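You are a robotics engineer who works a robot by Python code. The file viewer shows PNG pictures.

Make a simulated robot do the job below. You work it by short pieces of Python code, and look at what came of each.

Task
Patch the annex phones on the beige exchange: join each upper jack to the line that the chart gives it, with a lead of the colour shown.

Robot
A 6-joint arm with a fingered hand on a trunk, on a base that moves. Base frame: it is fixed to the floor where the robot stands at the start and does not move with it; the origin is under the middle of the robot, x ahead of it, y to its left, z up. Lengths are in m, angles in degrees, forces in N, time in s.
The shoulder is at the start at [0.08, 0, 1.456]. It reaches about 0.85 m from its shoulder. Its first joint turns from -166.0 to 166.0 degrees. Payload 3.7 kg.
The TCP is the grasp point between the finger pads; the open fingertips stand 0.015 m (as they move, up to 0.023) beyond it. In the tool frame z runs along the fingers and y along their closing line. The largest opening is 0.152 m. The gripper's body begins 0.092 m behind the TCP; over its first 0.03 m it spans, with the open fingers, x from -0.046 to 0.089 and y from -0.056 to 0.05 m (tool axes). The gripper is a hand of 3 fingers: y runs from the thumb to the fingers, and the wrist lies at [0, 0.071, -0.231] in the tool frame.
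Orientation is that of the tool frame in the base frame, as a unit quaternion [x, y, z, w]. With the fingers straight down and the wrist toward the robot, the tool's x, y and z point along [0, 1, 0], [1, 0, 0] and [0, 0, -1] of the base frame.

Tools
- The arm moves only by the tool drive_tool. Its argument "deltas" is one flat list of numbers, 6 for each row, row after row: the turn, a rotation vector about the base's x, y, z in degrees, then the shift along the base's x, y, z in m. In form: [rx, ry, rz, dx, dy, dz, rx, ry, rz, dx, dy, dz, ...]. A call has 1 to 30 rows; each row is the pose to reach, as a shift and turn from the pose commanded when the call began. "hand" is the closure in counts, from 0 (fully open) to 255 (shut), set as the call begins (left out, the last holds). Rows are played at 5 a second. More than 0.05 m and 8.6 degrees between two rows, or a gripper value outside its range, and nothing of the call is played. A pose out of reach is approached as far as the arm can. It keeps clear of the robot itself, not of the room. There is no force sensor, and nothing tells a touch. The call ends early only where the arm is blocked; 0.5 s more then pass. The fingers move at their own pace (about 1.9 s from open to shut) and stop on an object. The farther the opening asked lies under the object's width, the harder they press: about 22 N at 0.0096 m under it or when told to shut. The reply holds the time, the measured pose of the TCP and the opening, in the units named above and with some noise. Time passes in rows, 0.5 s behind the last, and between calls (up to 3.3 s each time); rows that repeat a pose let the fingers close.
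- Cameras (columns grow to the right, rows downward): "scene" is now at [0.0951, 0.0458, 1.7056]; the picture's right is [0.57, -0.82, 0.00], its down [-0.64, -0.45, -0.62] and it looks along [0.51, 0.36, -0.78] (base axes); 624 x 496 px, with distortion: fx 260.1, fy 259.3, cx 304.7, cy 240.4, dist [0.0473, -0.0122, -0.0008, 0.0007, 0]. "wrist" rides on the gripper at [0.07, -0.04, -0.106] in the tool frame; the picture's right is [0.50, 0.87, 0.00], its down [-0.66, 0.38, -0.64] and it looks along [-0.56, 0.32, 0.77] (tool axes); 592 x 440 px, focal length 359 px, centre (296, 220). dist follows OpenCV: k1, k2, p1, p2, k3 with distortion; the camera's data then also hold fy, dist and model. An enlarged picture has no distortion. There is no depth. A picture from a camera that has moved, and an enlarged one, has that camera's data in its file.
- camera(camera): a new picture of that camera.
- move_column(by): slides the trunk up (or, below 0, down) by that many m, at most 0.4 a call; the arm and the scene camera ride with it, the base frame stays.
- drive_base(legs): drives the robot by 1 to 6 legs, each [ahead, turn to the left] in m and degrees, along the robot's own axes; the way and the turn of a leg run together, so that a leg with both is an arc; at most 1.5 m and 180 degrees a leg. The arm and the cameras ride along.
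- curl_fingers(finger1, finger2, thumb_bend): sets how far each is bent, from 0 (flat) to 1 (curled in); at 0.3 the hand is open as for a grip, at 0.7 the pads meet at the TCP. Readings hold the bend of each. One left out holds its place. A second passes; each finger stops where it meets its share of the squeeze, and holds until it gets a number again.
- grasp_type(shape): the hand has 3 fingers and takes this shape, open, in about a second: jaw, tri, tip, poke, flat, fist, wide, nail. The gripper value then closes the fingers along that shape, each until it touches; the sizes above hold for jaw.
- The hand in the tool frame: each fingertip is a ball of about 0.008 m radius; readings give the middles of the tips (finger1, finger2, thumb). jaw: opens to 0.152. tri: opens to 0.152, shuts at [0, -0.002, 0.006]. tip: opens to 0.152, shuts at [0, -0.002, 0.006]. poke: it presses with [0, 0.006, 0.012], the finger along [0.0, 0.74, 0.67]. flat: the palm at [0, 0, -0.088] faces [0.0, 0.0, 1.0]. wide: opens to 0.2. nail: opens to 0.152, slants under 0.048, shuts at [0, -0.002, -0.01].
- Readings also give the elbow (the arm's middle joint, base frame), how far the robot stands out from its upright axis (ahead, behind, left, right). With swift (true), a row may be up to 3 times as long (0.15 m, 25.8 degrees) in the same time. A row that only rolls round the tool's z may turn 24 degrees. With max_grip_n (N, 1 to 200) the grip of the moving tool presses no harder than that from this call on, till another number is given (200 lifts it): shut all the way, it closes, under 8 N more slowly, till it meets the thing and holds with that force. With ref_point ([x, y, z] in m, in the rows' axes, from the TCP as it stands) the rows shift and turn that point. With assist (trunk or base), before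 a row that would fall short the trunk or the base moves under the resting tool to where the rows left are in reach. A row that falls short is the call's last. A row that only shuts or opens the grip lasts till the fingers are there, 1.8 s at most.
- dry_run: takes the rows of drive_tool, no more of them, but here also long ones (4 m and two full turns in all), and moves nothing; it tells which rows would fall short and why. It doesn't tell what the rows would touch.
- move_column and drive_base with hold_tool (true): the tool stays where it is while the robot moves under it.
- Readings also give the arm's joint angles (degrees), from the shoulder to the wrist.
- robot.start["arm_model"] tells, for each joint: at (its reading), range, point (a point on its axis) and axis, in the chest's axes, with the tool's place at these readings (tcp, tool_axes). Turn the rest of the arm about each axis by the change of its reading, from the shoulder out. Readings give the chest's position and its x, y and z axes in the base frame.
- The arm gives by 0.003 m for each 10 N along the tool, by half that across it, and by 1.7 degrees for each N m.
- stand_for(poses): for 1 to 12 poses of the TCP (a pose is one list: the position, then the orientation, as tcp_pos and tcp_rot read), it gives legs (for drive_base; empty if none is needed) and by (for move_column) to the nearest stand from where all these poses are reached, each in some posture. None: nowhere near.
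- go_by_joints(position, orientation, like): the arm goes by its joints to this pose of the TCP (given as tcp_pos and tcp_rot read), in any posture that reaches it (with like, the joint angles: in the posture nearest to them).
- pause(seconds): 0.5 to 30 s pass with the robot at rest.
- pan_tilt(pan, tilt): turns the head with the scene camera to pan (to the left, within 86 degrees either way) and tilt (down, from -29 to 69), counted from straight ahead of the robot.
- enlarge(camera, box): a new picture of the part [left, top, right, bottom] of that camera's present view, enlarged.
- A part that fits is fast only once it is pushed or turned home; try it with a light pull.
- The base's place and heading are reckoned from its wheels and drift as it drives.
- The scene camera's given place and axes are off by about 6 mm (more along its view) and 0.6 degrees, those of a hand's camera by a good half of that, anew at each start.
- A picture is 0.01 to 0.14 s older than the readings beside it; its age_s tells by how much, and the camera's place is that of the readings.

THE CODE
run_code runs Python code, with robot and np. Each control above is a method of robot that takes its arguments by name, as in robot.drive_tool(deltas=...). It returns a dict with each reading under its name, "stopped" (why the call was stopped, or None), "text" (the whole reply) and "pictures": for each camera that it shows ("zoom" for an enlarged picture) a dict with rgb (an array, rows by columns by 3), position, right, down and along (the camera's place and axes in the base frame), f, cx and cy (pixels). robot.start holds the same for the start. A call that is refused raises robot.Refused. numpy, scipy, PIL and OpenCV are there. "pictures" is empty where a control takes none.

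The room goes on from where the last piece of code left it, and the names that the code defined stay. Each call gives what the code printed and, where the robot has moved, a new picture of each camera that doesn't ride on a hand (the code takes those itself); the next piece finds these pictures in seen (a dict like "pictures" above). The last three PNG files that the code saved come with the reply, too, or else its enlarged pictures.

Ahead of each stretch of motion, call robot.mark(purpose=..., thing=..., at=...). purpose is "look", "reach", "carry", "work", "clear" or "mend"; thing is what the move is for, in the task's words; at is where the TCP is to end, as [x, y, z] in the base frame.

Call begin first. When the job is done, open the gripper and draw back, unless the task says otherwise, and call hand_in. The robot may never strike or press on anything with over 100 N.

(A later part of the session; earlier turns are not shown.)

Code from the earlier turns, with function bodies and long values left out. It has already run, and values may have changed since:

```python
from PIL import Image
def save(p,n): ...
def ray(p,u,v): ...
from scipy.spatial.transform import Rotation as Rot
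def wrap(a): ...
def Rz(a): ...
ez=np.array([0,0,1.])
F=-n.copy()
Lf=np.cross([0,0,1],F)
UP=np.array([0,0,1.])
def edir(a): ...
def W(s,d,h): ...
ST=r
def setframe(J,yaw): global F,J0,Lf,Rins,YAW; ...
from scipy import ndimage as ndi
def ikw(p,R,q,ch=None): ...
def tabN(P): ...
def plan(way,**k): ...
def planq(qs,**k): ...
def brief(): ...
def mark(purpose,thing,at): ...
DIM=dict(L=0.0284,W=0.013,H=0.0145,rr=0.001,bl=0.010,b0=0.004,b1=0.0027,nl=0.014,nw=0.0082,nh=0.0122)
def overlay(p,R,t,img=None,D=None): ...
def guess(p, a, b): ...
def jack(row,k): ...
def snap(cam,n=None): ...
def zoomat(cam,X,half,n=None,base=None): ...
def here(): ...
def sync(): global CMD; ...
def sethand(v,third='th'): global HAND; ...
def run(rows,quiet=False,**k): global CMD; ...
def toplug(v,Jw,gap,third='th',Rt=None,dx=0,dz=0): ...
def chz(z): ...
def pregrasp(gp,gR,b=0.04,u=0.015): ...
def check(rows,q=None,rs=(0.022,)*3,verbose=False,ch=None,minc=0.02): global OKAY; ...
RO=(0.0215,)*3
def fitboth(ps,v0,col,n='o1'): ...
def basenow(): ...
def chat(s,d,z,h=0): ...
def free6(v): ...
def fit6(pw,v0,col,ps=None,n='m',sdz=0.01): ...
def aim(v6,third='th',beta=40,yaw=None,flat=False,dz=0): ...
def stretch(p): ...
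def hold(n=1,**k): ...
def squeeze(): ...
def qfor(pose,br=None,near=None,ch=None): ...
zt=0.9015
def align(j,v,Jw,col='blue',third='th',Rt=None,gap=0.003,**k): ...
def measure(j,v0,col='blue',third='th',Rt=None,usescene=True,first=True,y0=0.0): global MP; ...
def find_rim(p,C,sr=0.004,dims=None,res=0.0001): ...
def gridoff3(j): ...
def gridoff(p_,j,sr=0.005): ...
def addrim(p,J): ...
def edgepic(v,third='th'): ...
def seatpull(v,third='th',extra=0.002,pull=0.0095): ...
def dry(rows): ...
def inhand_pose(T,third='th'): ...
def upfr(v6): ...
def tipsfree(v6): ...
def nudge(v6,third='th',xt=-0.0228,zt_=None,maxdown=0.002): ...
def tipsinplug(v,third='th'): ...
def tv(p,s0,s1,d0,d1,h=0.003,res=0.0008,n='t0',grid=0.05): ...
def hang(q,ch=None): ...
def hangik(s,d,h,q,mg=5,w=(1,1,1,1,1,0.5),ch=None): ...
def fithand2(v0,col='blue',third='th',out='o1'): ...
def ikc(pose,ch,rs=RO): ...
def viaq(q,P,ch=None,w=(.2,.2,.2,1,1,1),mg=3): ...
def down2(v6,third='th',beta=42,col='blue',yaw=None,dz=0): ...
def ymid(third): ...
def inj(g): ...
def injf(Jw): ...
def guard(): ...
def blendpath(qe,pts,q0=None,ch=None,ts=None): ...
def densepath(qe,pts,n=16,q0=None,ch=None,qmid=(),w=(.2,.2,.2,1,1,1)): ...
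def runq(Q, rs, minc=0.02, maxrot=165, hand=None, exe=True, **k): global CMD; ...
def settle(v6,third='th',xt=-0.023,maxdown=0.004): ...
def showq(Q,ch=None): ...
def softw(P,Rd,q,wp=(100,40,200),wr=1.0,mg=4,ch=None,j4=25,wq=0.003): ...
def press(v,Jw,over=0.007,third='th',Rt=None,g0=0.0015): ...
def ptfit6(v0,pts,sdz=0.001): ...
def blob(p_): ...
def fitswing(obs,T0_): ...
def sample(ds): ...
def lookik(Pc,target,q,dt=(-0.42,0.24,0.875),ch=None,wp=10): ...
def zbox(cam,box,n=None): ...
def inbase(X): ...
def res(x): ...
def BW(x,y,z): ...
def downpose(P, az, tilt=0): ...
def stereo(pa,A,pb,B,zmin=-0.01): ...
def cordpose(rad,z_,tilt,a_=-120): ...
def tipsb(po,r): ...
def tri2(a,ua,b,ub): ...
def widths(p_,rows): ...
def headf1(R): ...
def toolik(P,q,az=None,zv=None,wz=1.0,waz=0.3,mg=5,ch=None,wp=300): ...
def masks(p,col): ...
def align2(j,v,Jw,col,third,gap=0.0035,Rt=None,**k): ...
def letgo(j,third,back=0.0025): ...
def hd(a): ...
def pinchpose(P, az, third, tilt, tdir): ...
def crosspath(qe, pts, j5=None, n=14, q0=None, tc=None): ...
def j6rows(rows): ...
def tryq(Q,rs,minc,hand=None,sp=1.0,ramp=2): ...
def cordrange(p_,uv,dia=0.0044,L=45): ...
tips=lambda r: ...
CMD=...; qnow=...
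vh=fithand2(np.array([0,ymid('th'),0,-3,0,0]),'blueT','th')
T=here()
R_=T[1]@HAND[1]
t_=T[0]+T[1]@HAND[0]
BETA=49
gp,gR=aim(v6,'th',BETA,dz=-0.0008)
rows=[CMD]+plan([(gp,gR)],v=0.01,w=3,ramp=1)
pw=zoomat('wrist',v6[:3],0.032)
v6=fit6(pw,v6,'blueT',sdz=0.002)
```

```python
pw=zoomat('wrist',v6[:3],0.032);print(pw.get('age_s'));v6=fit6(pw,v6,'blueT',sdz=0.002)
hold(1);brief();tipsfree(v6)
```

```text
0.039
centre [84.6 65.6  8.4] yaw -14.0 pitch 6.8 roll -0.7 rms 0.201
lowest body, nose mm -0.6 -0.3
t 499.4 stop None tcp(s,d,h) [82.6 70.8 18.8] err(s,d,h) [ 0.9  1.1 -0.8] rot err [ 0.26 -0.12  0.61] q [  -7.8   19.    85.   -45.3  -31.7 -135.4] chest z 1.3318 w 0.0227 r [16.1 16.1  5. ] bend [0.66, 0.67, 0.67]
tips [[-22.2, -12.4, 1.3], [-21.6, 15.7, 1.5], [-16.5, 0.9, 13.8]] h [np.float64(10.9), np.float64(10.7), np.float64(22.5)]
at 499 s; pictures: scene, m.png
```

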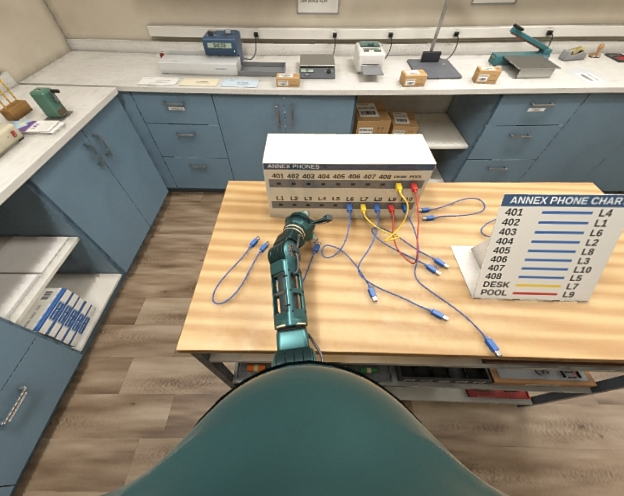

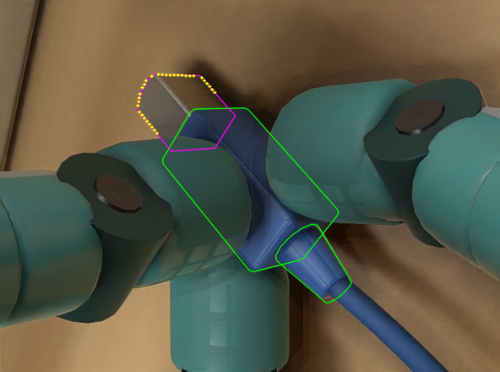

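```python
run([CMD]*5,hand=255,quiet=True);brief();print(ST['fingertips'])
vh=fithand2(np.array([0,0,0.003,-2,0,0]),'blueT','th');sethand(vh,'th')
print([ikc(toplug(vh,jack(0,5),g,'th'),None) for g in (0.012,-0.021)])
```

```text
t 502.0 stop None tcp(s,d,h) [81.  70.8 22.5] err(s,d,h) [-0.7  1.1  2.9] rot err [ 0.35 -0.38  0.56] q [  -7.8   19.    85.1  -45.4  -31.7 -135.4] chest z 1.3318 w 0.0089 r [13.6 13.5  1.4] bend [0.68, 0.68, 0.72]
[[0.0118, 0.0068, 0.0036], [-0.0117, 0.0068, 0.0034], [-0.0005, -0.0013, 0.0029]]
in hand [-1.4 -0.9 -0.2] [-6.6  0.7 -2.7] rms 0.25
tips in plug frame [[-20.6, -11.0, 5.3], [-20.5, 12.4, 6.6], [-15.1, 0.9, 12.0]]
[[[-5, 23, 61, -120, -14, -146], [-5, 23, 61, 60, 13, 34]], [[-5, 31, 47, -138, -17, -128], [-5, 31, 47, 42, 17, 52]]]
at 502 s; pictures: scene, o1.png
```

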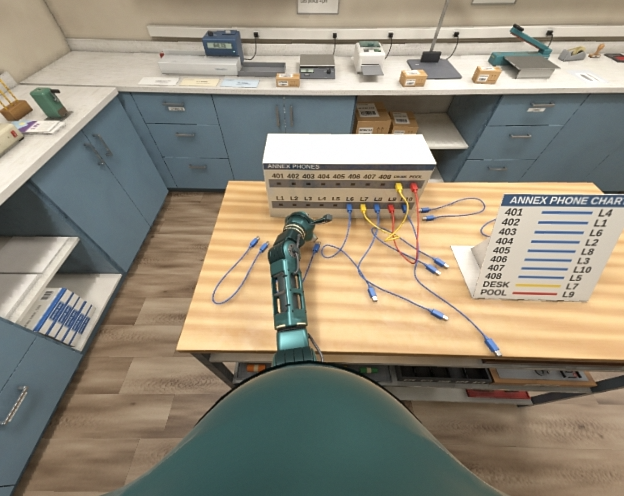

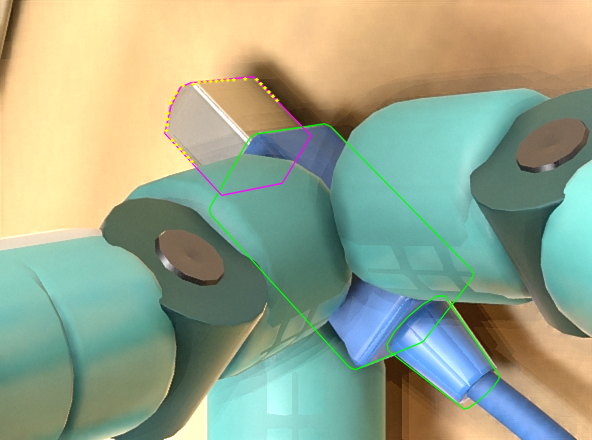

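```python
BETA=47
gp,gR=aim(v6,'th',BETA,dz=0.0)
rows=[CMD]*2+plan([(gp,gR)],v=0.01,w=3,ramp=1);check(rows,rs=(0.019,)*3,minc=-0.004);assert OKAY and dry(rows)
run(rows,hand=209);v0=v6.copy();v0[4]=0;pw=zoomat('wrist',v6[:3],0.032);v6=fit6(pw,v0,'blueT',sdz=0.002);tipsfree(v6);print(ST['fingertips'])
```

```text
OK [] rows 4 ikerr 0.0000 margin 38 (0, 5) maxstep 2 q_end [  -8.   18.   85.  -49.  -29. -132.] {'table': (-0.0, 'tip', 0), 'exch': (0.042, 'fing', 0)}
t 504.1 stop None tcp(s,d,h) [83.9 71.4 21.1] err(s,d,h) [0.7 0.3 0.6] rot err [ 0.22 -0.01  0.49] q [  -7.5   17.7   85.7  -47.1  -29.2 -133.9] chest z 1.3318 w 0.0278 r [23.7 21.7 21.9] bend [0.62, 0.63, 0.63]
centre [82.1 65.5  6.9] yaw -13.3 pitch 1.3 roll -0.4 rms 0.193
lowest body, nose mm -0.9 0.6
tips [[-23.0, -21.7, -0.4], [-22.5, 17.6, 0.8], [0.9, -0.7, 23.8]] h [np.float64(6.9), np.float64(7.8), np.float64(30.4)]
[[0.0206, 0.0118, 0.0069], [-0.0187, 0.0111, 0.0066], [-0.0008, -0.0219, 0.0064]]
at 504 s; pictures: scene, m.png
```

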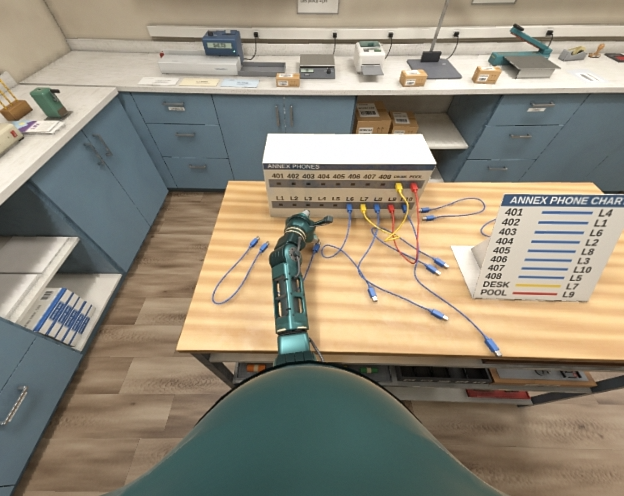

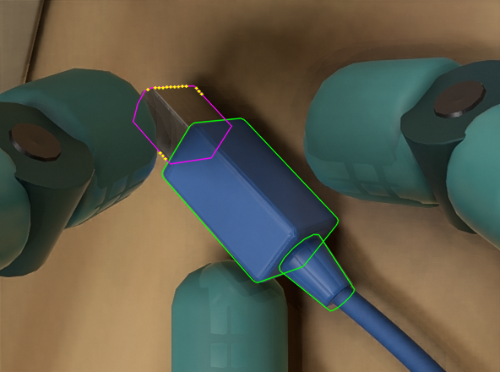

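```python
settle(v6,'th',maxdown=0.003)
vh=fithand2(np.array([0,0,0.002,-3,0,0]),'blueT','th');sethand(vh,'th')
print([ikc(toplug(vh,jack(0,5),g,'th'),None) for g in (0.012,-0.021)])
```

```text
settle [-0.2  2.  -1. ]
tips [[-21.7, -15.2, 2.9], [-21.4, 13.5, 3.5], [-6.0, -1.0, 21.3]] h [np.float64(10.1), np.float64(10.4), np.float64(28.1)]
t 507.4 stop None tcp(s,d,h) [81.2 71.5 18.4] err(s,d,h) [-0.   0.6 -1.1] rot err [0.3  0.06 0.52] q [  -7.8   17.7   85.4  -47.9  -29.2 -133. ] chest z 1.3318 w 0.0184 r [13.6 13.8  0.7] bend [0.69, 0.68, 0.68]
[[0.0113, 0.0075, 0.0035], [-0.0122, 0.0064, 0.0029], [-0.0001, -0.0007, -0.0032]]
in hand [ 0.1 -0.6  2.8] [-1.8  0.7 -2.2] rms 0.21
tips in plug frame [[-23.0, -10.7, 2.0], [-22.4, 12.7, 4.1], [-22.3, 0.3, 13.0]]
[[[-2, 20, 65, 35, 7, 57], [-2, 20, 65, -145, -7, -123]], [[-2, 28, 52, 20, 12, 72], [-2, 28, 52, -160, -12, -108]]]
at 507 s; pictures: scene, o1.png
```

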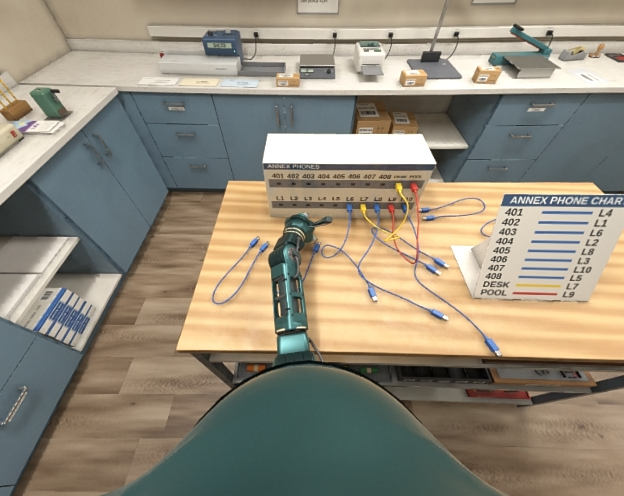

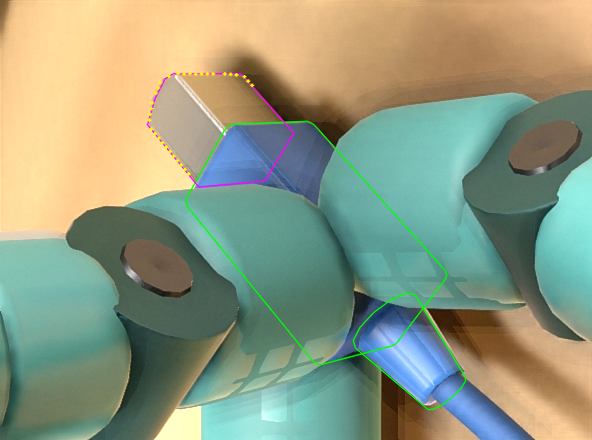

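```python
RS=(0.0137,0.0137,0.004);j=(0,5)
pre=toplug(vh,jack(*j),0.01,'th');qe=qfor(pre,-1);print(qe,tabN(pre[0]))
Q=densepath(qe,[(0.09,0.075,0.065),(0.135,0.065,0.082)],n=14)
rows=planq(Q,v=0.03,w=8.2,ramp=2);check(rows,rs=RS,minc=0.01,verbose=True)
```

```text
[  -2.1877   20.4489   64.0959 -145.896    -7.3834 -121.7093] [0.1731 0.0437 0.062 ]
0 [81. 71. 23.] [  -9.   18.   85.  -52.  -29. -131.] 0.0 (0.005, 'tip')
1 [82. 73. 34.] [ -10.   17.   86.  -58.  -28. -131.] 0.0 (0.015, 'tip')
2 [84. 74. 47.] [ -11.   16.   86.  -66.  -26. -130.] 0.0 (0.026, 'fing')
3 [87. 74. 58.] [ -12.   15.   86.  -74.  -24. -129.] 0.0 (0.033, 'fing')
4 [90. 75. 65.] [ -12.   15.   85.  -82.  -22. -128.] 0.0 (0.037, 'fing')
5 [98. 74. 72.] [ -12.   15.   84.  -91.  -20. -127.] 0.0 (0.037, 'fing')
6 [111.  72.  77.] [ -11.   15.   82.  -99.  -18. -127.] 0.0 (0.036, 'fing')
7 [124.  68.  81.] [  -9.   16.   80. -107.  -17. -126.] 0.0 (0.035, 'fing')
8 [136.  64.  82.] [  -8.   16.   77. -115.  -15. -125.] 0.0 (0.032, 'fing')
9 [146.  60.  80.] [  -6.   17.   75. -123.  -13. -124.] 0.0 (0.028, 'fing')
10 [156.  55.  76.] [  -5.   18.   71. -131.  -11. -123.] 0.0 (0.022, 'fing')
11 [165.  50.  70.] [  -4.   19.   68. -138.   -9. -123.] 0.0 (0.016, 'fing')
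12 [171.  45.  64.] [  -3.   20.   65. -144.   -8. -122.] 0.0 (0.01, 'fing')
13 [173.  44.  62.] [  -2.   20.   64. -146.   -7. -122.] 0.0 (0.009, 'fing')
OK [] rows 14 ikerr 0.0000 margin 18 (13, 3) maxstep 8 q_end [  -2.   20.   64. -146.   -7. -122.] {'table': (0.005, 'tip', 0), 'exch': (0.027, 'fing', 13), 'plugs': (0.031, 'tip', 13)}
at 507 s; pictures: none, as the robot has not moved
```

```python
mark('carry','blue lead to line L5',pre[0])
tryq(Q,RS,0.005,sp=0.75)
vh,Jw,T=measure(j,vh,'blue','th');tipsinplug(vh,'th')
print([ikc(toplug(vh,Jw,g,'th'),None) for g in (0.003,-0.021)])
```

```text
OK [] rows 14 ikerr 0.0000 margin 18 (13, 3) maxstep 8 q_end [  -2.   20.   64. -146.   -7. -122.] {'table': (0.005, 'tip', 0), 'exch': (0.027, 'fing', 13), 'plugs': (0.031, 'tip', 13)}
t 510.7 stop None tcp(s,d,h) [174.2  44.5  63.2] err(s,d,h) [1.1 0.7 1.2] rot err [-0.04  0.55  0.03] q [  -2.    20.2   65.4 -139.    -6.  -128.6] chest z 1.3309 w 0.0182 r [12.3 13.8  1.9] bend [0.69, 0.69, 0.68]
sync [0.  0.3 2.4] [-0.01  0.41 -0.01]
grid [((0, 4), 0.47, [-0.4, 2.5]), ((0, 5), 0.44, [-0.0, 2.6])] offset(right,nearer,up) [-0.9  0.8  3.1]
inhand [0.8 0.2 1.1] [-1.6  0.5 -1.6] rms 0.22 nE [35, 29]
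tip-jack (right,gap,up) [ 2.7  8.8 -1.7] rot(F,up,left) [ 0.6 -0.3  0.2]
tips in plug frame [[-23.3, -11.2, 6.1], [-23.1, 11.9, 5.7], [-21.7, 0.1, 15.0]]
[[[-2, 21, 64, 36, 7, 56], [-2, 21, 64, -144, -7, -124]], [[-2, 27, 54, 23, 10, 69], [-2, 27, 54, -157, -10, -111]]]
at 511 s; pictures: scene, m.png
```

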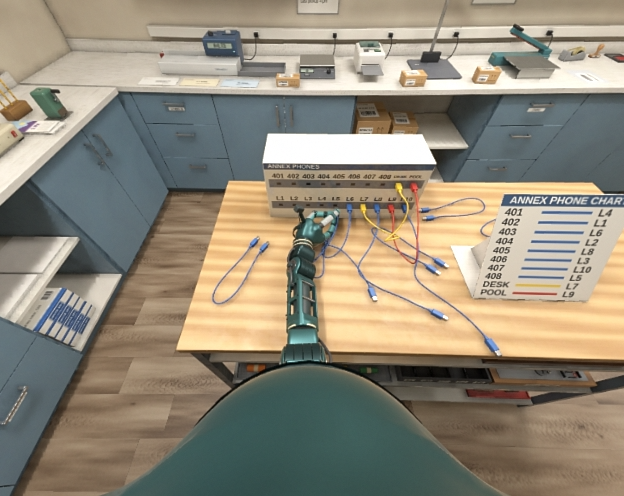

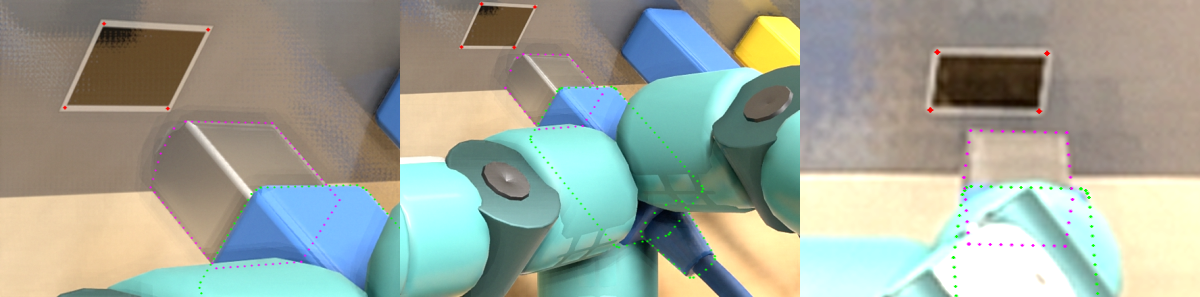

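```python
vh,Jw,T=align2(j,vh,Jw,'blue','th')
print([ikc(toplug(vh,Jw,g,'th'),None) for g in (0.003,-0.021)])
```

```text
OK [] rows 3 ikerr 0.0000 margin 20 (2, 3) maxstep 3 q_end [  -2.   21.   64. -144.   -7. -125.] {'table': (0.012, 'fing', 0), 'exch': (0.022, 'fing', 2), 'plugs': (0.032, 'tip', 0)}
sync [-0.9 -0.4 -2.6] [ 0.24  0.03 -0.13]
grid [((0, 4), 0.47, [0.0, 0.6]), ((0, 5), 0.27, [0.7, 0.8])] offset(right,nearer,up) [-0.8  1.2  1.7]
inhand [0.9 0.4 0.7] [-2.2  0.  -2.3] rms 0.22 nE [35, 11]
tip-jack (right,gap,up) [-0.9  2.5 -1.2] rot(F,up,left) [-0.5  0.5 -0.4]
tips in plug frame [[-23.3, -11.5, 6.3], [-23.3, 11.6, 6.2], [-21.7, -0.4, 15.4]]
[[[-3, 21, 64, -133, -7, -135], [-3, 21, 64, 47, 7, 45]], [[-2, 27, 55, 30, 9, 62], [-2, 27, 55, -150, -9, -118]]]
at 512 s; pictures: scene, m.png
```

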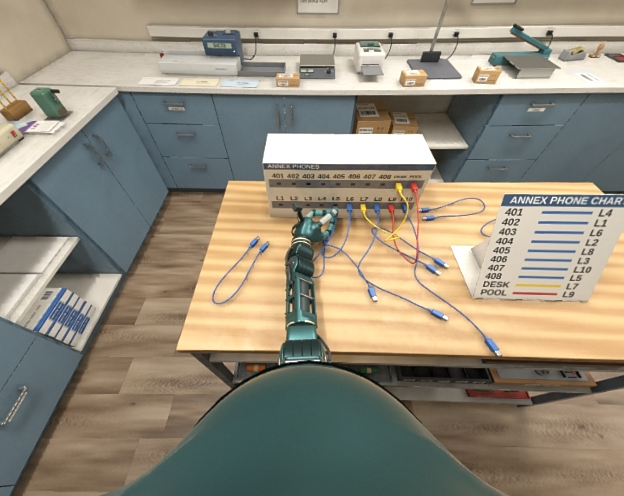

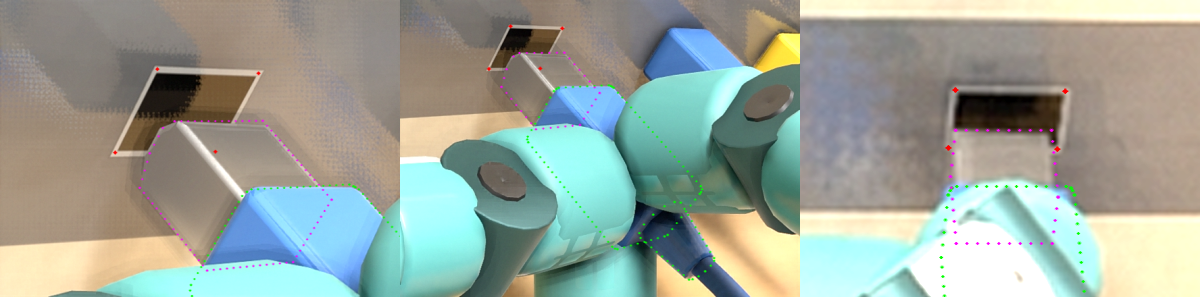

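```python
press(vh,Jw,0.0072,'th')
```

```text
OK [] rows 8 ikerr 0.0000 margin 15 (7, 3) maxstep 9 q_end [  -2.   27.   55. -149.   -9. -118.] {'table': (0.012, 'fing', 0), 'exch': (-0.002, 'fing', 7), 'plugs': (0.034, 'tip', 0)}
t 514.2 stop None tcp(s,d,h) [171.4  20.2  65.6] err(s,d,h) [1.1 5.  0.8] rot err [-0.32  0.1   0.21] q [  -2.3   25.6   56.9 -148.6   -8.4 -119.1] chest z 1.3313 w 0.0185 r [12.3 13.8  1.9] bend [0.69, 0.69, 0.68]
body front (if unslipped) depth -1.5 lag [0.8 4.5 0.5] tips [[0.0109, 0.0056, 0.0022], [-0.0122, 0.0064, 0.0029], [-0.0006, -0.0018, -0.0024]]
at 514 s; pictures: scene, m.png
```

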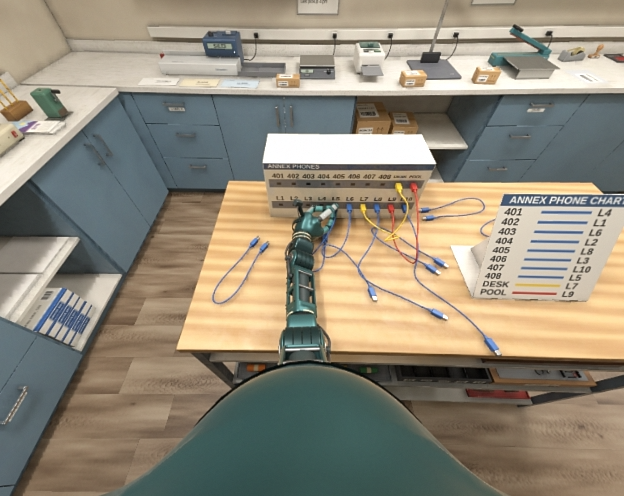

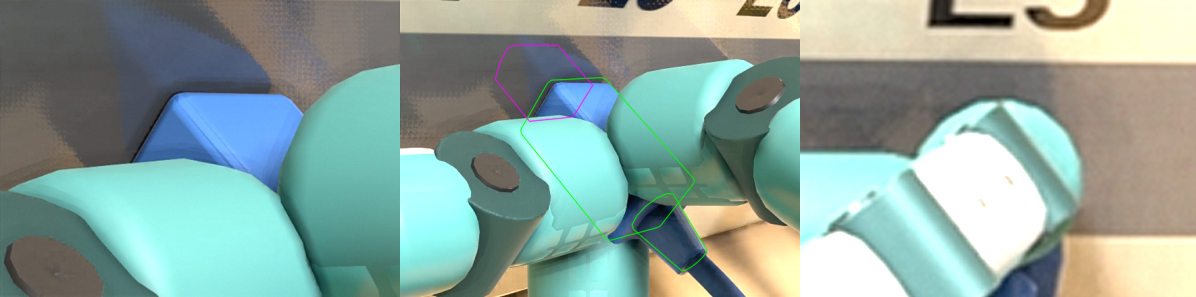

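```python
seatpull(vh,'th',extra=0,pull=0.0088)
```

```text
lags [0.8 4.5 0.5] [0.8 4.5 0.5] [ 0.9 -3.5  1.6] [[0.0109, 0.0056, 0.0022], [-0.0122, 0.0064, 0.0029], [0.0001, -0.0007, -0.0031]]
at 515 s; pictures: scene, m.png
```

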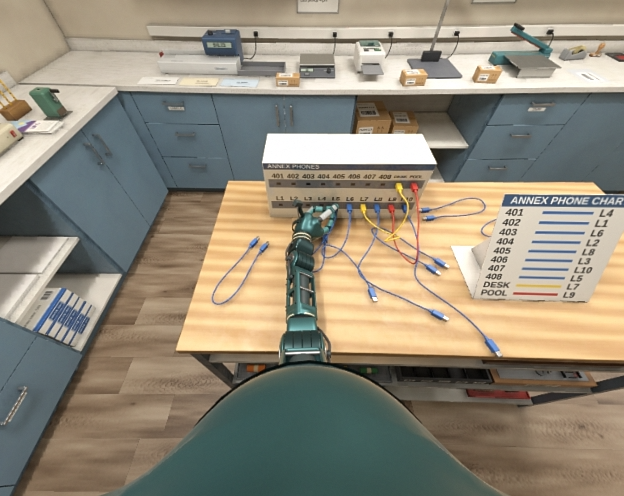

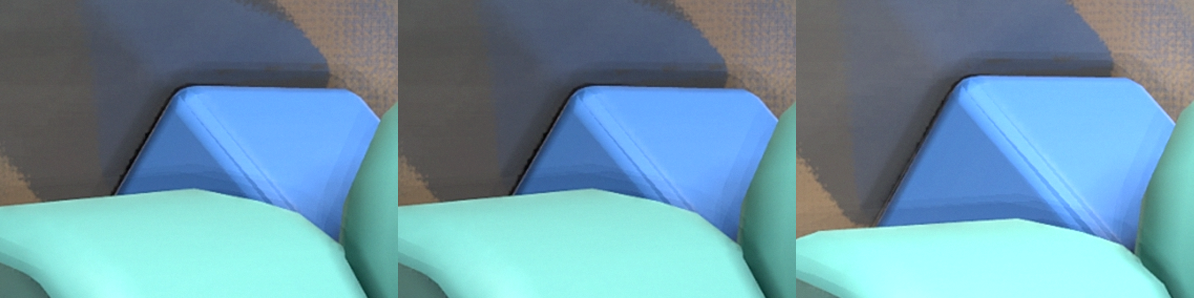

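```python
letgo(j,'th')
w=snap('wrist','w0')
vB1=np.array([*W(0.118,0.14,0)[:2],zt+0.0075,YAW-25,0,0])
gp,gR=aim(vB1,'th',45);pre=pregrasp(gp,gR,0.02,0.05);qe=qfor(pre,-1);print(qe,tabN(pre[0]))
a=tabN(CMD[0]-CMD[1][:,2]*0.045)
q1=ikw(CMD[0]-CMD[1][:,2]*0.022,CMD[1],qnow())[0];q2=ikw(CMD[0]-CMD[1][:,2]*0.045+UP*0.004,CMD[1],q1)[0];print(q1,q2,a)
```

```text
t 517.7 stop None tcp(s,d,h) [170.8  22.2  65.2] err(s,d,h) [0.6 0.7 0.4] rot err [-0.4   0.11  0.44] q [  -2.3   24.8   58.6 -147.4   -7.7 -120.5] chest z 1.3313 w 0.0136 r [20.8 21.  12.5] bend [0.65, 0.64, 0.67]
[ -12.0538    8.2134  111.817   -51.8266  -49.9088 -136.9117] [0.1095 0.1583 0.0847]
[  -4.7283   21.7549   63.5063 -123.7031   -8.4327 -143.6859] [  -7.1313   18.4315   69.7733 -100.4685   -9.571  -167.0614] [0.1401 0.0548 0.066 ]
at 518 s; pictures: scene, w0.png
```

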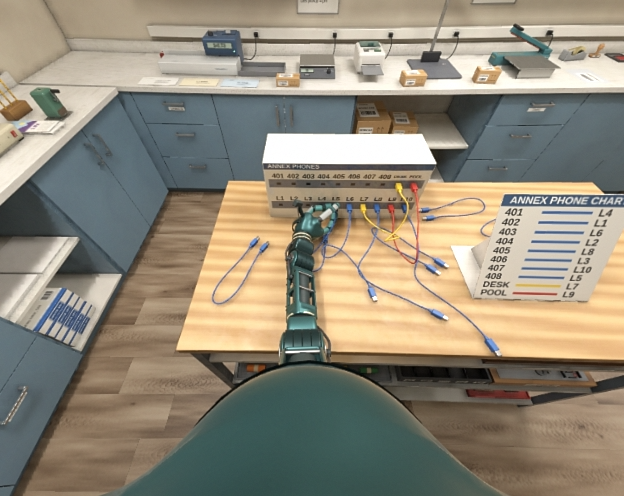

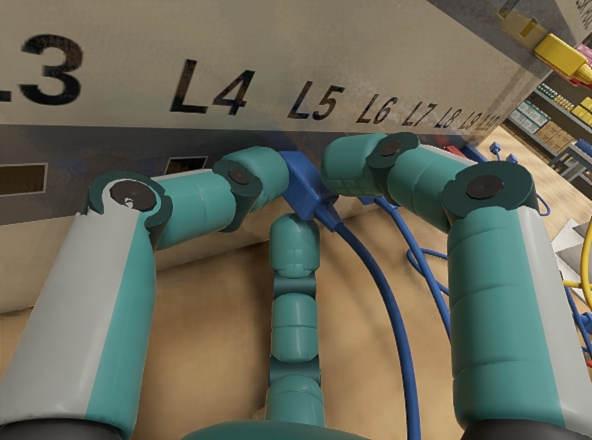

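```python
Q=[q1]+densepath(qe,[(0.135,0.058,0.078),(0.115,0.11,0.10)],n=12,q0=q1)
mark('reach','other plug of the blue lead, for jack 408',gp)
tryq(Q,(0.021,0.021,0.013),0.005,hand=None,sp=0.8)
w=snap('wrist','w0');p=zoomat('scene',W(0.10,0.17,0.0),0.2,'z1')
```

```text
OK [] rows 15 ikerr 0.0000 margin 21 (0, 3) maxstep 16 q_end [ -12.    8.  112.  -52.  -50. -137.] {'table': (0.01, 'fing', 0), 'exch': (0.003, 'fing', 0), 'plugs': (-0.001, 'tip', 0)}
t 521.2 stop None tcp(s,d,h) [110.2 158.5  86.7] err(s,d,h) [0.7 0.2 2. ] rot err [-0.32  0.12  0.06] q [ -12.1    8.2  112.3  -51.4  -50.1 -137.8] chest z 1.3313 w 0.0146 r [20.7 19.2 13.2] bend [0.64, 0.64, 0.67]
sync [-1.1  0.2  2. ] [-0.44  0.03  0.15]
at 521 s; pictures: scene, w0.png, z1.png
```

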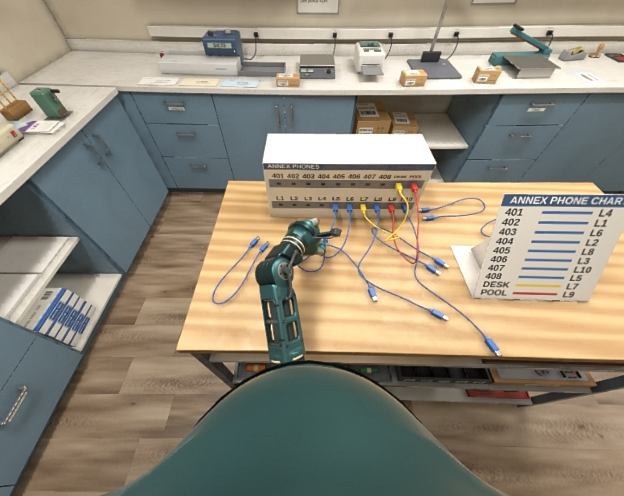

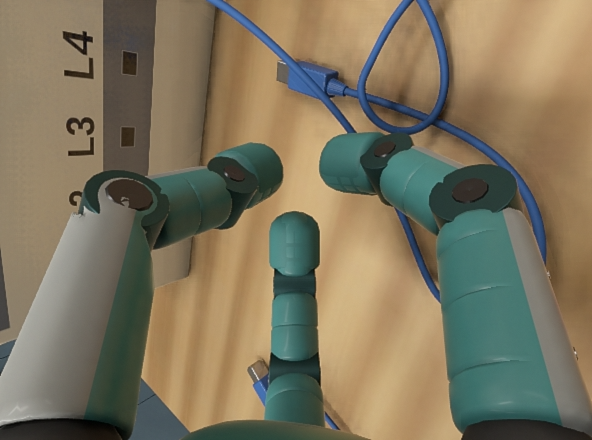

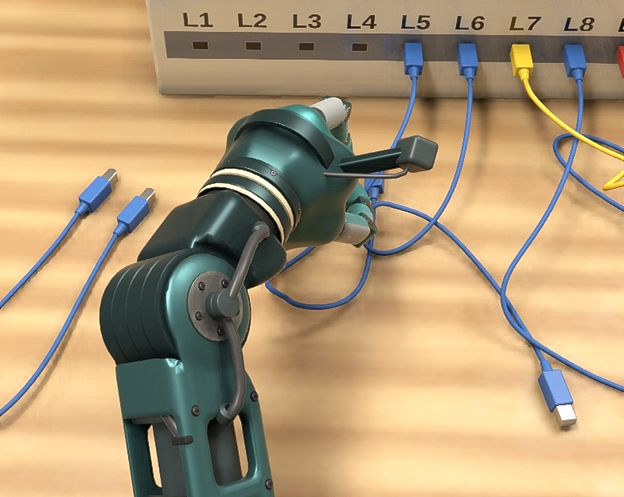

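```python
za=zbox('wrist',[240,0,460,165],'za')
v0=guess(w,(345,91),(278,70));ve,vf=fitboth([za],v0,'blueT')
p=zoomat('scene',W(0.15,0.12,0.02),0.08,'z1')
```

```text
edge [150.9  97.6] yaw -7.5 rms 0.545
flat [150.1  96.8] yaw -4.9 rms 0.537
at 521 s; pictures: za.png, o1.png, z1.png
```

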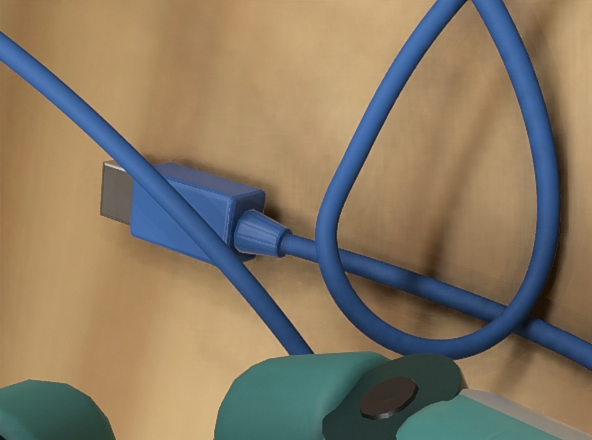

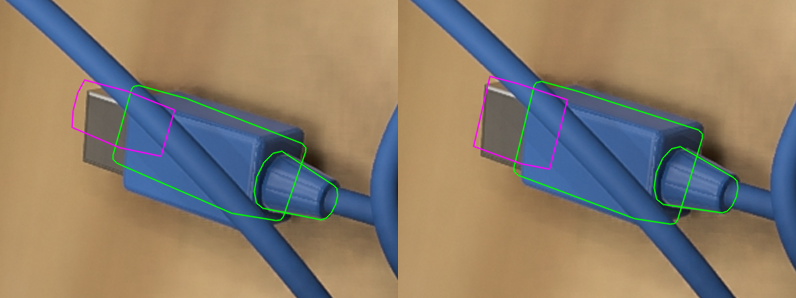

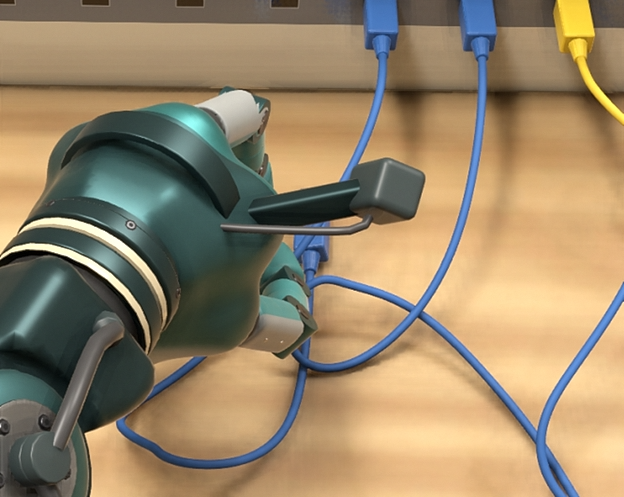

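```python
def cordrange(p_,uv,dia=0.0044,L=45,delta=None):
    im=p_['rgb'].astype(float);b=ndi.gaussian_filter((im[...,2]-im[...,0])/(im[...,2]+im[...,0]+1),1.0)
    best=None;delta=4.8*p_['f']/(359*3.7) if delta is None else delta
    for a in np.radians(np.arange(0,180,3)):
        n=np.array([np.cos(a),np.sin(a)]);t=np.array([-n[1],n[0]]);ws=[];cs=[]
        for o in (-6,-3,0,3,6):
            xs=np.arange(-L,L+.01,0.25);P=np.array(uv)+o*t+xs[:,None]*n;v=ndi.map_coordinates(b,[P[:,1],P[:,0]],order=1,mode='nearest')
            m=v>0.05;i=len(xs)//2
            if not m[i]: continue
            l=i
            while l>0 and m[l]: l-=1
            r=i
            while r<len(xs)-1 and m[r]: r+=1
            ws.append(xs[r]-xs[l]-0.25);cs.append((xs[r]+xs[l])/2)
        if len(ws)==5 and (best is None or np.mean(ws)<best[0]): best=(np.mean(ws),np.mean(cs),n)
    w_,c_,n=best;w_+=delta;c=np.array(uv)+c_*n;o,d1=ray(p_,*(c+n*w_/2));_,d2=ray(p_,*(c-n*w_/2));_,d=ray(p_,*c);u=lambda x:x/np.linalg.norm(x)
    ang=np.arccos(u(d1)@u(d2));rho=dia/2/np.sin(ang/2);X=o+u(d)*rho
    print(np.round(c),'w %.1f range %.4f'%(w_,rho),tabN(X).round(4));return X
print('cam',tabN(za['position']))
print('B1 cord');[cordrange(za,uv) for uv in [(400,280),(470,305),(560,342)]]
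print('L5 cord');CL5=[cordrange(za,uv) for uv in [(20,58),(80,112),(250,295),(285,335)]]
print('curl');CUR=[cordrange(za,uv) for uv in [(425,40),(375,125),(335,205),(345,310),(420,348),(535,280),(545,190),(520,70)]]
zb=zbox('wrist',[370,120,590,285],'zb');zc=zbox('wrist',[150,0,370,165],'zc')
```

```text
cam [0.1508 0.2317 0.191 ]
B1 cord
[400. 278.] w 24.3 range 0.2009 [0.1466 0.1498 0.0076]
[471. 304.] w 25.4 range 0.1951 [0.1452 0.1648 0.0078]
[560. 341.] w 26.5 range 0.1908 [0.1425 0.1824 0.0069]
L5 cord
[18. 60.] w 26.6 range 0.1894 [0.1681 0.0944 0.0616]
[ 80. 112.] w 26.0 range 0.1884 [0.1623 0.1031 0.0538]
[253. 292.] w 24.5 range 0.1883 [0.1389 0.1325 0.0314]
[286. 334.] w 23.6 range 0.1933 [0.1325 0.1371 0.0234]
curl
[422.  38.] w 25.7 range 0.1958 [0.1855 0.146  0.0184]
[371. 123.] w 24.7 range 0.1936 [0.1711 0.1418 0.0207]
[332. 204.] w 24.5 range 0.1887 [0.1566 0.141  0.0257]
[351. 305.] w 25.3 range 0.1876 [0.1406 0.1486 0.023 ]
[417. 357.] w 45.0 range 0.1047 [0.1416 0.1926 0.0943]
[534. 280.] w 24.7 range 0.1960 [0.1516 0.1735 0.0038]
[548. 190.] w 26.9 range 0.1958 [0.1664 0.1711 0.0055]
[520.  70.] w 29.1 range 0.1956 [0.1835 0.1619 0.0112]
at 521 s; pictures: zb.png, zc.png
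```

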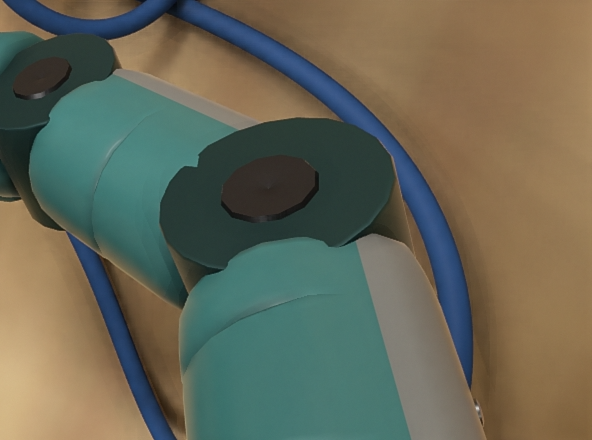

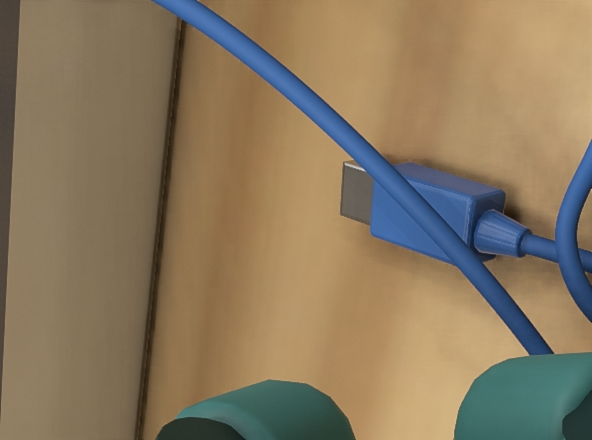

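```python
print(DIM)
zd=zbox('wrist',[262,42,362,117],'zd')
pts=stereo(zc,[(190,8),(260,60),(330,125),(400,195),(470,268),(530,340)],p,[(383,55),(381,85),(375,110),(362,140),(348,168),(335,190),(315,225),(295,255),(250,310),(200,360),(150,393)],zmin=zt)
for X in pts: print(tabN(X).round(4))
```

```text
{'L': 0.0273, 'W': 0.0125, 'H': 0.015, 'rr': 0.001, 'bl': 0.011, 'b0': 0.0045, 'b1': 0.0027, 'nl': 0.0133, 'nw': 0.0078, 'nh': 0.0115, 'c': 0.002, 'nt': 0.003, 'cw': 0.0014}
(190, 8) [ 0.652 -0.084  0.984] rad 0.657 0.0
(260, 60) [ 0.65 -0.08  0.97] rad 0.655 0.2
(330, 125) [ 0.633 -0.072  0.969] rad 0.637 0.1
(400, 195) [ 0.618 -0.065  0.967] rad 0.621 0.2
(470, 268) [ 0.602 -0.057  0.968] rad 0.605 0.1
(530, 340) [ 0.585 -0.05   0.975] rad 0.587 0.0
[0.1711 0.0999 0.0821]
[0.1672 0.1017 0.0682]
[0.1596 0.1184 0.0674]
[0.1517 0.1335 0.0658]
[0.144  0.1494 0.0664]
[0.1373 0.1662 0.0736]
at 521 s; pictures: zd.png
```

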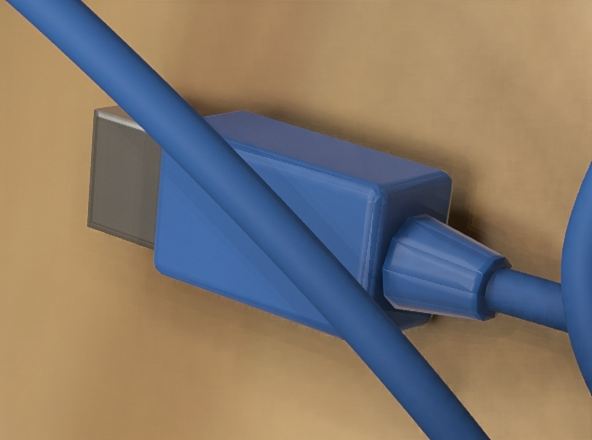

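```python
v0=np.array([*W(0.150,0.097,0)[:2],zt+0.00625,YAW-10,0,-90]);a=0.0059;b=0.0072
v6=ptfit6(v0,[(zd,(-0.027,-a,-b),(378,192)),(zd,(-0.0003,-a,b),(158,269)),(zd,(-0.027,a,-b),(449,175)),(zd,(-0.0003,a,-b),(245,112)),(zd,(-0.0383,0,0),(497,288)),(zd,(-0.027,a,b),(430,320))],sdz=0.002)
Image.fromarray(overlay(zd,*free6(v6))).save('m.png')
FLAT=True
for b in (42,):
    gp,gR=aim(v6,'th',b);print('grasp',ikc((gp,gR),None),tabN(gp))
    vv=np.array([0,ymid('th'),0.002,3,0,0]);print('U8',[ikc(toplug(vv,jack(1,8),g,'th'),None) for g in (0.01,-0.021)])
print(qnow())
```

```text
centre [150.   96.8   4.9] yaw -4.3 pitch 0.3 roll -103.8 [ 0.1 -0.4 -0.1  0.1  0.2 -0.   0.   0.1  0.   0.1 -0.3  0.2]
grasp [[7, 9, 93, 12, -15, 168]] [0.1495 0.1034 0.0206]
U8 [[[30, 33, 84, 56, -37, 132], [30, 33, 84, -124, 37, -48]], [[28, 37, 75, 59, -34, 127], [28, 37, 75, -121, 33, -53]]]
[ -12.1    8.2  112.3  -51.4  -50.1 -137.8]
at 521 s; pictures: m.png
```

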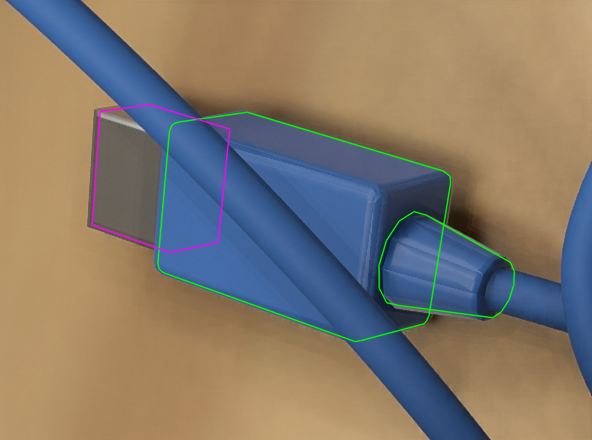

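```python
vF=v6.copy();vF[2]=zt+0.00625;vF[4]=0;vF[5]=-90
for y in (-9,-12,-15):
    print(y,ikc(aim(vF,'th',43,YAW+y),None))
yawg=YAW-12;BETA=43
gp,gR=aim(vF,'th',BETA,yawg)
off=Lf*0.027+F*0.012
way=[(gp+off+UP*0.055-F*0.02,gR),(gp+off+UP*0.022,gR),(gp+off*0.45+UP*0.018,gR),(gp+UP*0.017,gR)]
rows=plan(way,v=0.02,w=6,ramp=2);check(rows,rs=RO,minc=0.005,verbose=True)
tips=lambda po,r:[tabN(po[0]+po[1]@(edir(a)*r+ez*0.006)).round(4).tolist() for a in (30,150,270)]
for po in way: print(tips(po,0.0215))
```

```text
-9 [[5, 10, 94, -16, -17, -165]]
-12 [[3, 10, 93, -30, -19, -151], [3, 10, 93, 150, 19, 29]]
-15 [[1, 10, 93, -42, -21, -139], [1, 10, 93, 138, 21, 41]]
0 [110. 155.  87.] [ -11.    8.  112.  -50.  -49. -139.] 0.0 (0.066, 'tip')
1 [115. 143.  86.] [  -9.    9.  111.  -45.  -44. -142.] 0.0 (0.065, 'tip')
2 [120. 126.  82.] [  -5.   10.  108.  -37.  -38. -148.] 0.0 (0.061, 'tip')
3 [123. 111.  75.] [  -2.   11.  105.  -27.  -31. -156.] 0.0 (0.054, 'tip')
4 [123. 100.  62.] [  -2.   12.  100.  -30.  -28. -152.] 0.0 (0.041, 'tip')
5 [123.  92.  47.] [  -2.   12.   96.  -34.  -25. -148.] 0.0 (0.026, 'tip')
6 [134.  96.  39.] [   0.   12.   95.  -32.  -23. -150.] 0.0 (0.018, 'tip')
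7 [146. 101.  38.] [   2.   11.   96.  -27.  -22. -154.] 0.0 (0.017, 'tip')
8 [150. 103.  38.] [   3.   10.   97.  -26.  -22. -155.] 0.0 (0.017, 'tip')
OK [] rows 9 ikerr 0.0000 margin 16 (3, 5) maxstep 10 q_end [   3.   10.   97.  -26.  -22. -155.] {'table': (0.017, 'tip', 7), 'exch': (0.065, 'tip', 5), 'plugs': (0.041, 'fing', 8)}
[[0.1403, 0.118, 0.0637], [0.1039, 0.1102, 0.0637], [0.1267, 0.0926, 0.0872]]
[[0.1403, 0.098, 0.0307], [0.1039, 0.0902, 0.0307], [0.1267, 0.0726, 0.0542]]
[[0.1552, 0.1046, 0.0267], [0.1187, 0.0968, 0.0267], [0.1415, 0.0792, 0.0502]]
[[0.1673, 0.11, 0.0257], [0.1309, 0.1022, 0.0257], [0.1537, 0.0846, 0.0492]]
at 521 s; pictures: none, as the robot has not moved
```

```python
rows=plan(way,v=0.015,w=6,ramp=2);check(rows,rs=RO,minc=0.005);assert OKAY and dry(rows)
mark('reach','other plug of the blue lead, for jack 408',gp);run(rows,hand=210);sync()
w=snap('wrist','w0');p=zoomat('scene',W(0.15,0.12,0.02),0.1,'z1')
```

```text
OK [] rows 11 ikerr 0.0000 margin 17 (10, 5) maxstep 7 q_end [   3.   10.   97.  -26.  -22. -155.] {'table': (0.017, 'tip', 9), 'exch': (0.065, 'tip', 7), 'plugs': (0.041, 'fing', 9)}
t 523.8 stop None tcp(s,d,h) [152.  104.2  35.6] err(s,d,h) [ 2.3  1.  -2. ] rot err [ 0.21 -0.22 -0.31] q [   3.    10.1   96.6  -26.3  -21.6 -154.6] chest z 1.3313 w 0.0271 r [21.4 21.7 22. ] bend [0.63, 0.63, 0.63]
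sync [ 2.2  0.9 -1.7] [ 0.32 -0.21 -0.39]
at 524 s; pictures: scene, w0.png, z1.png
```

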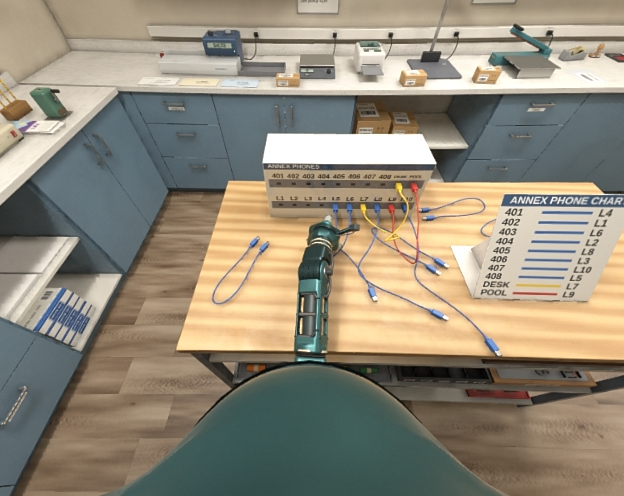

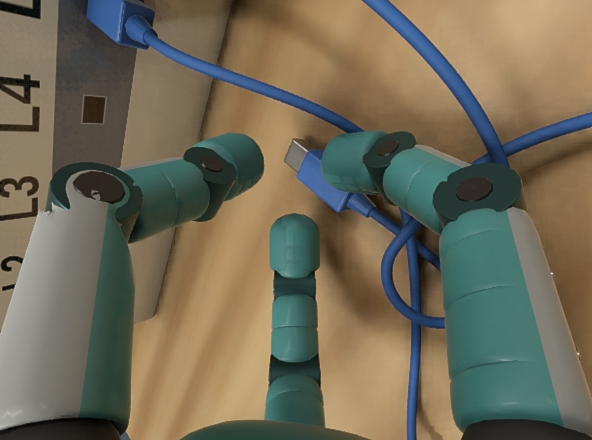

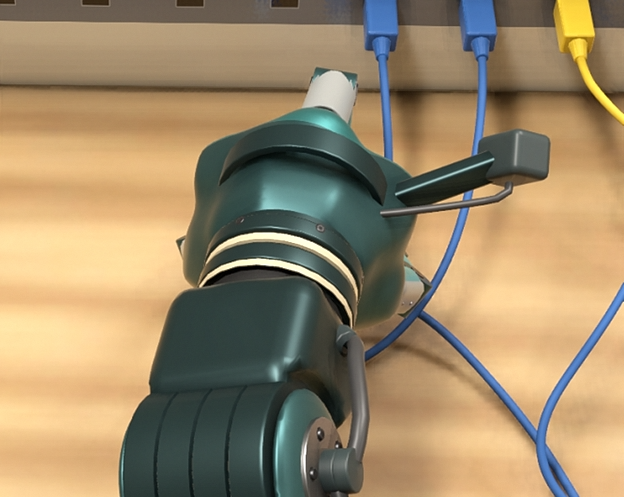

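```python
pw=zoomat('wrist',v6[:3],0.035);v6=fit6(pw,v6,'blueT',sdz=0.002)
yawg=v6[3]-6 if wrap(v6[3]-YAW)>-7 else min(v6[3],YAW-11);yawg=min(yawg,YAW-10.5);print(yawg-YAW)
vF=v6.copy();vF[4]=0;vF[5]=-90
gp,gR=aim(vF,'th',BETA,yawg);rows=plan([(gp,gR)],v=0.01,ramp=1.5);check(rows,rs=RO,minc=-0.003);assert OKAY and dry(rows)
run(rows);w=snap('wrist','w0');pw=zoomat('wrist',v6[:3],0.032);v6=fit6(pw,v6,'blueT',sdz=0.002);tipsfree(v6)
```

```text
centre [154.7  98.3   7.7] yaw -2.4 pitch -1.6 roll -126.0 rms 0.322
lowest body, nose mm -1.7 1.5
-10.5
OK [] rows 4 ikerr 0.0000 margin 12 (3, 5) maxstep 2 q_end [   4.   10.   94.  -21.  -18. -160.] {'table': (-0.0, 'tip', 3), 'exch': (0.077, 'tip', 0), 'plugs': (0.041, 'fing', 0)}
t 525.1 stop None tcp(s,d,h) [153.7 105.3  22.2] err(s,d,h) [-1.   0.6  1.6] rot err [ 0.02  0.14 -0.13] q [   4.4    9.7   94.3  -20.3  -18.1 -160.2] chest z 1.3313 w 0.0268 r [21.4 21.7 22. ] bend [0.63, 0.63, 0.63]
centre [154.1  97.    5.9] yaw -6.0 pitch -7.6 roll -111.7 rms 0.315
lowest body, nose mm -3.9 2.0
tips [[-25.0, -18.0, -2.3], [-21.7, 16.0, 11.1], [2.3, -11.1, 23.1]] h [np.float64(8.8), np.float64(9.2), np.float64(33.3)]
at 525 s; pictures: scene, w0.png, m.png
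```

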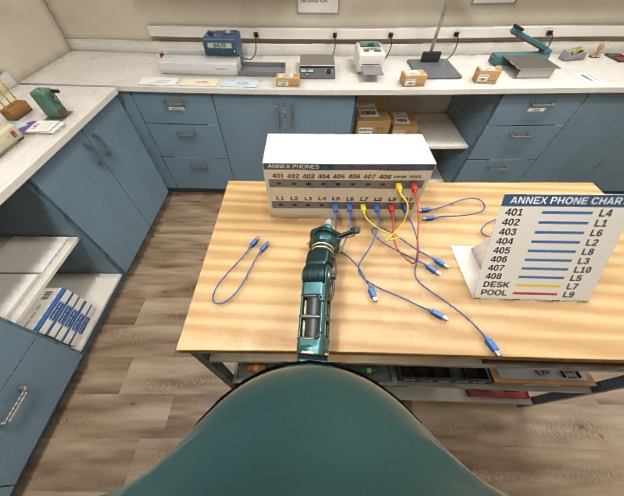

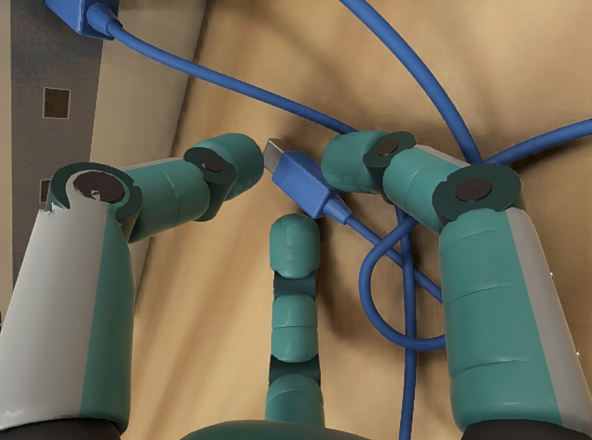

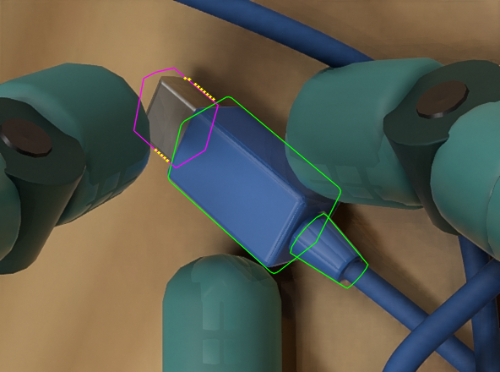

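```python
save(stretch(pw),'zd.png')
v0=np.array([*W(0.152,0.098,0)[:2],zt+0.00625,YAW-5,0,-92])
v6=fit6(pw,v0,'blueT',sdz=0.001);tipsfree(v6)
```

```text
centre [154.9  97.5   7. ] yaw -1.8 pitch 1.4 roll -89.0 rms 0.226
lowest body, nose mm 0.3 2.3
tips [[-26.3, -15.9, 1.8], [-20.3, 20.3, 1.7], [-1.5, -1.5, 26.7]] h [np.float64(8.8), np.float64(9.2), np.float64(33.3)]
at 525 s; pictures: zd.png, m.png
```

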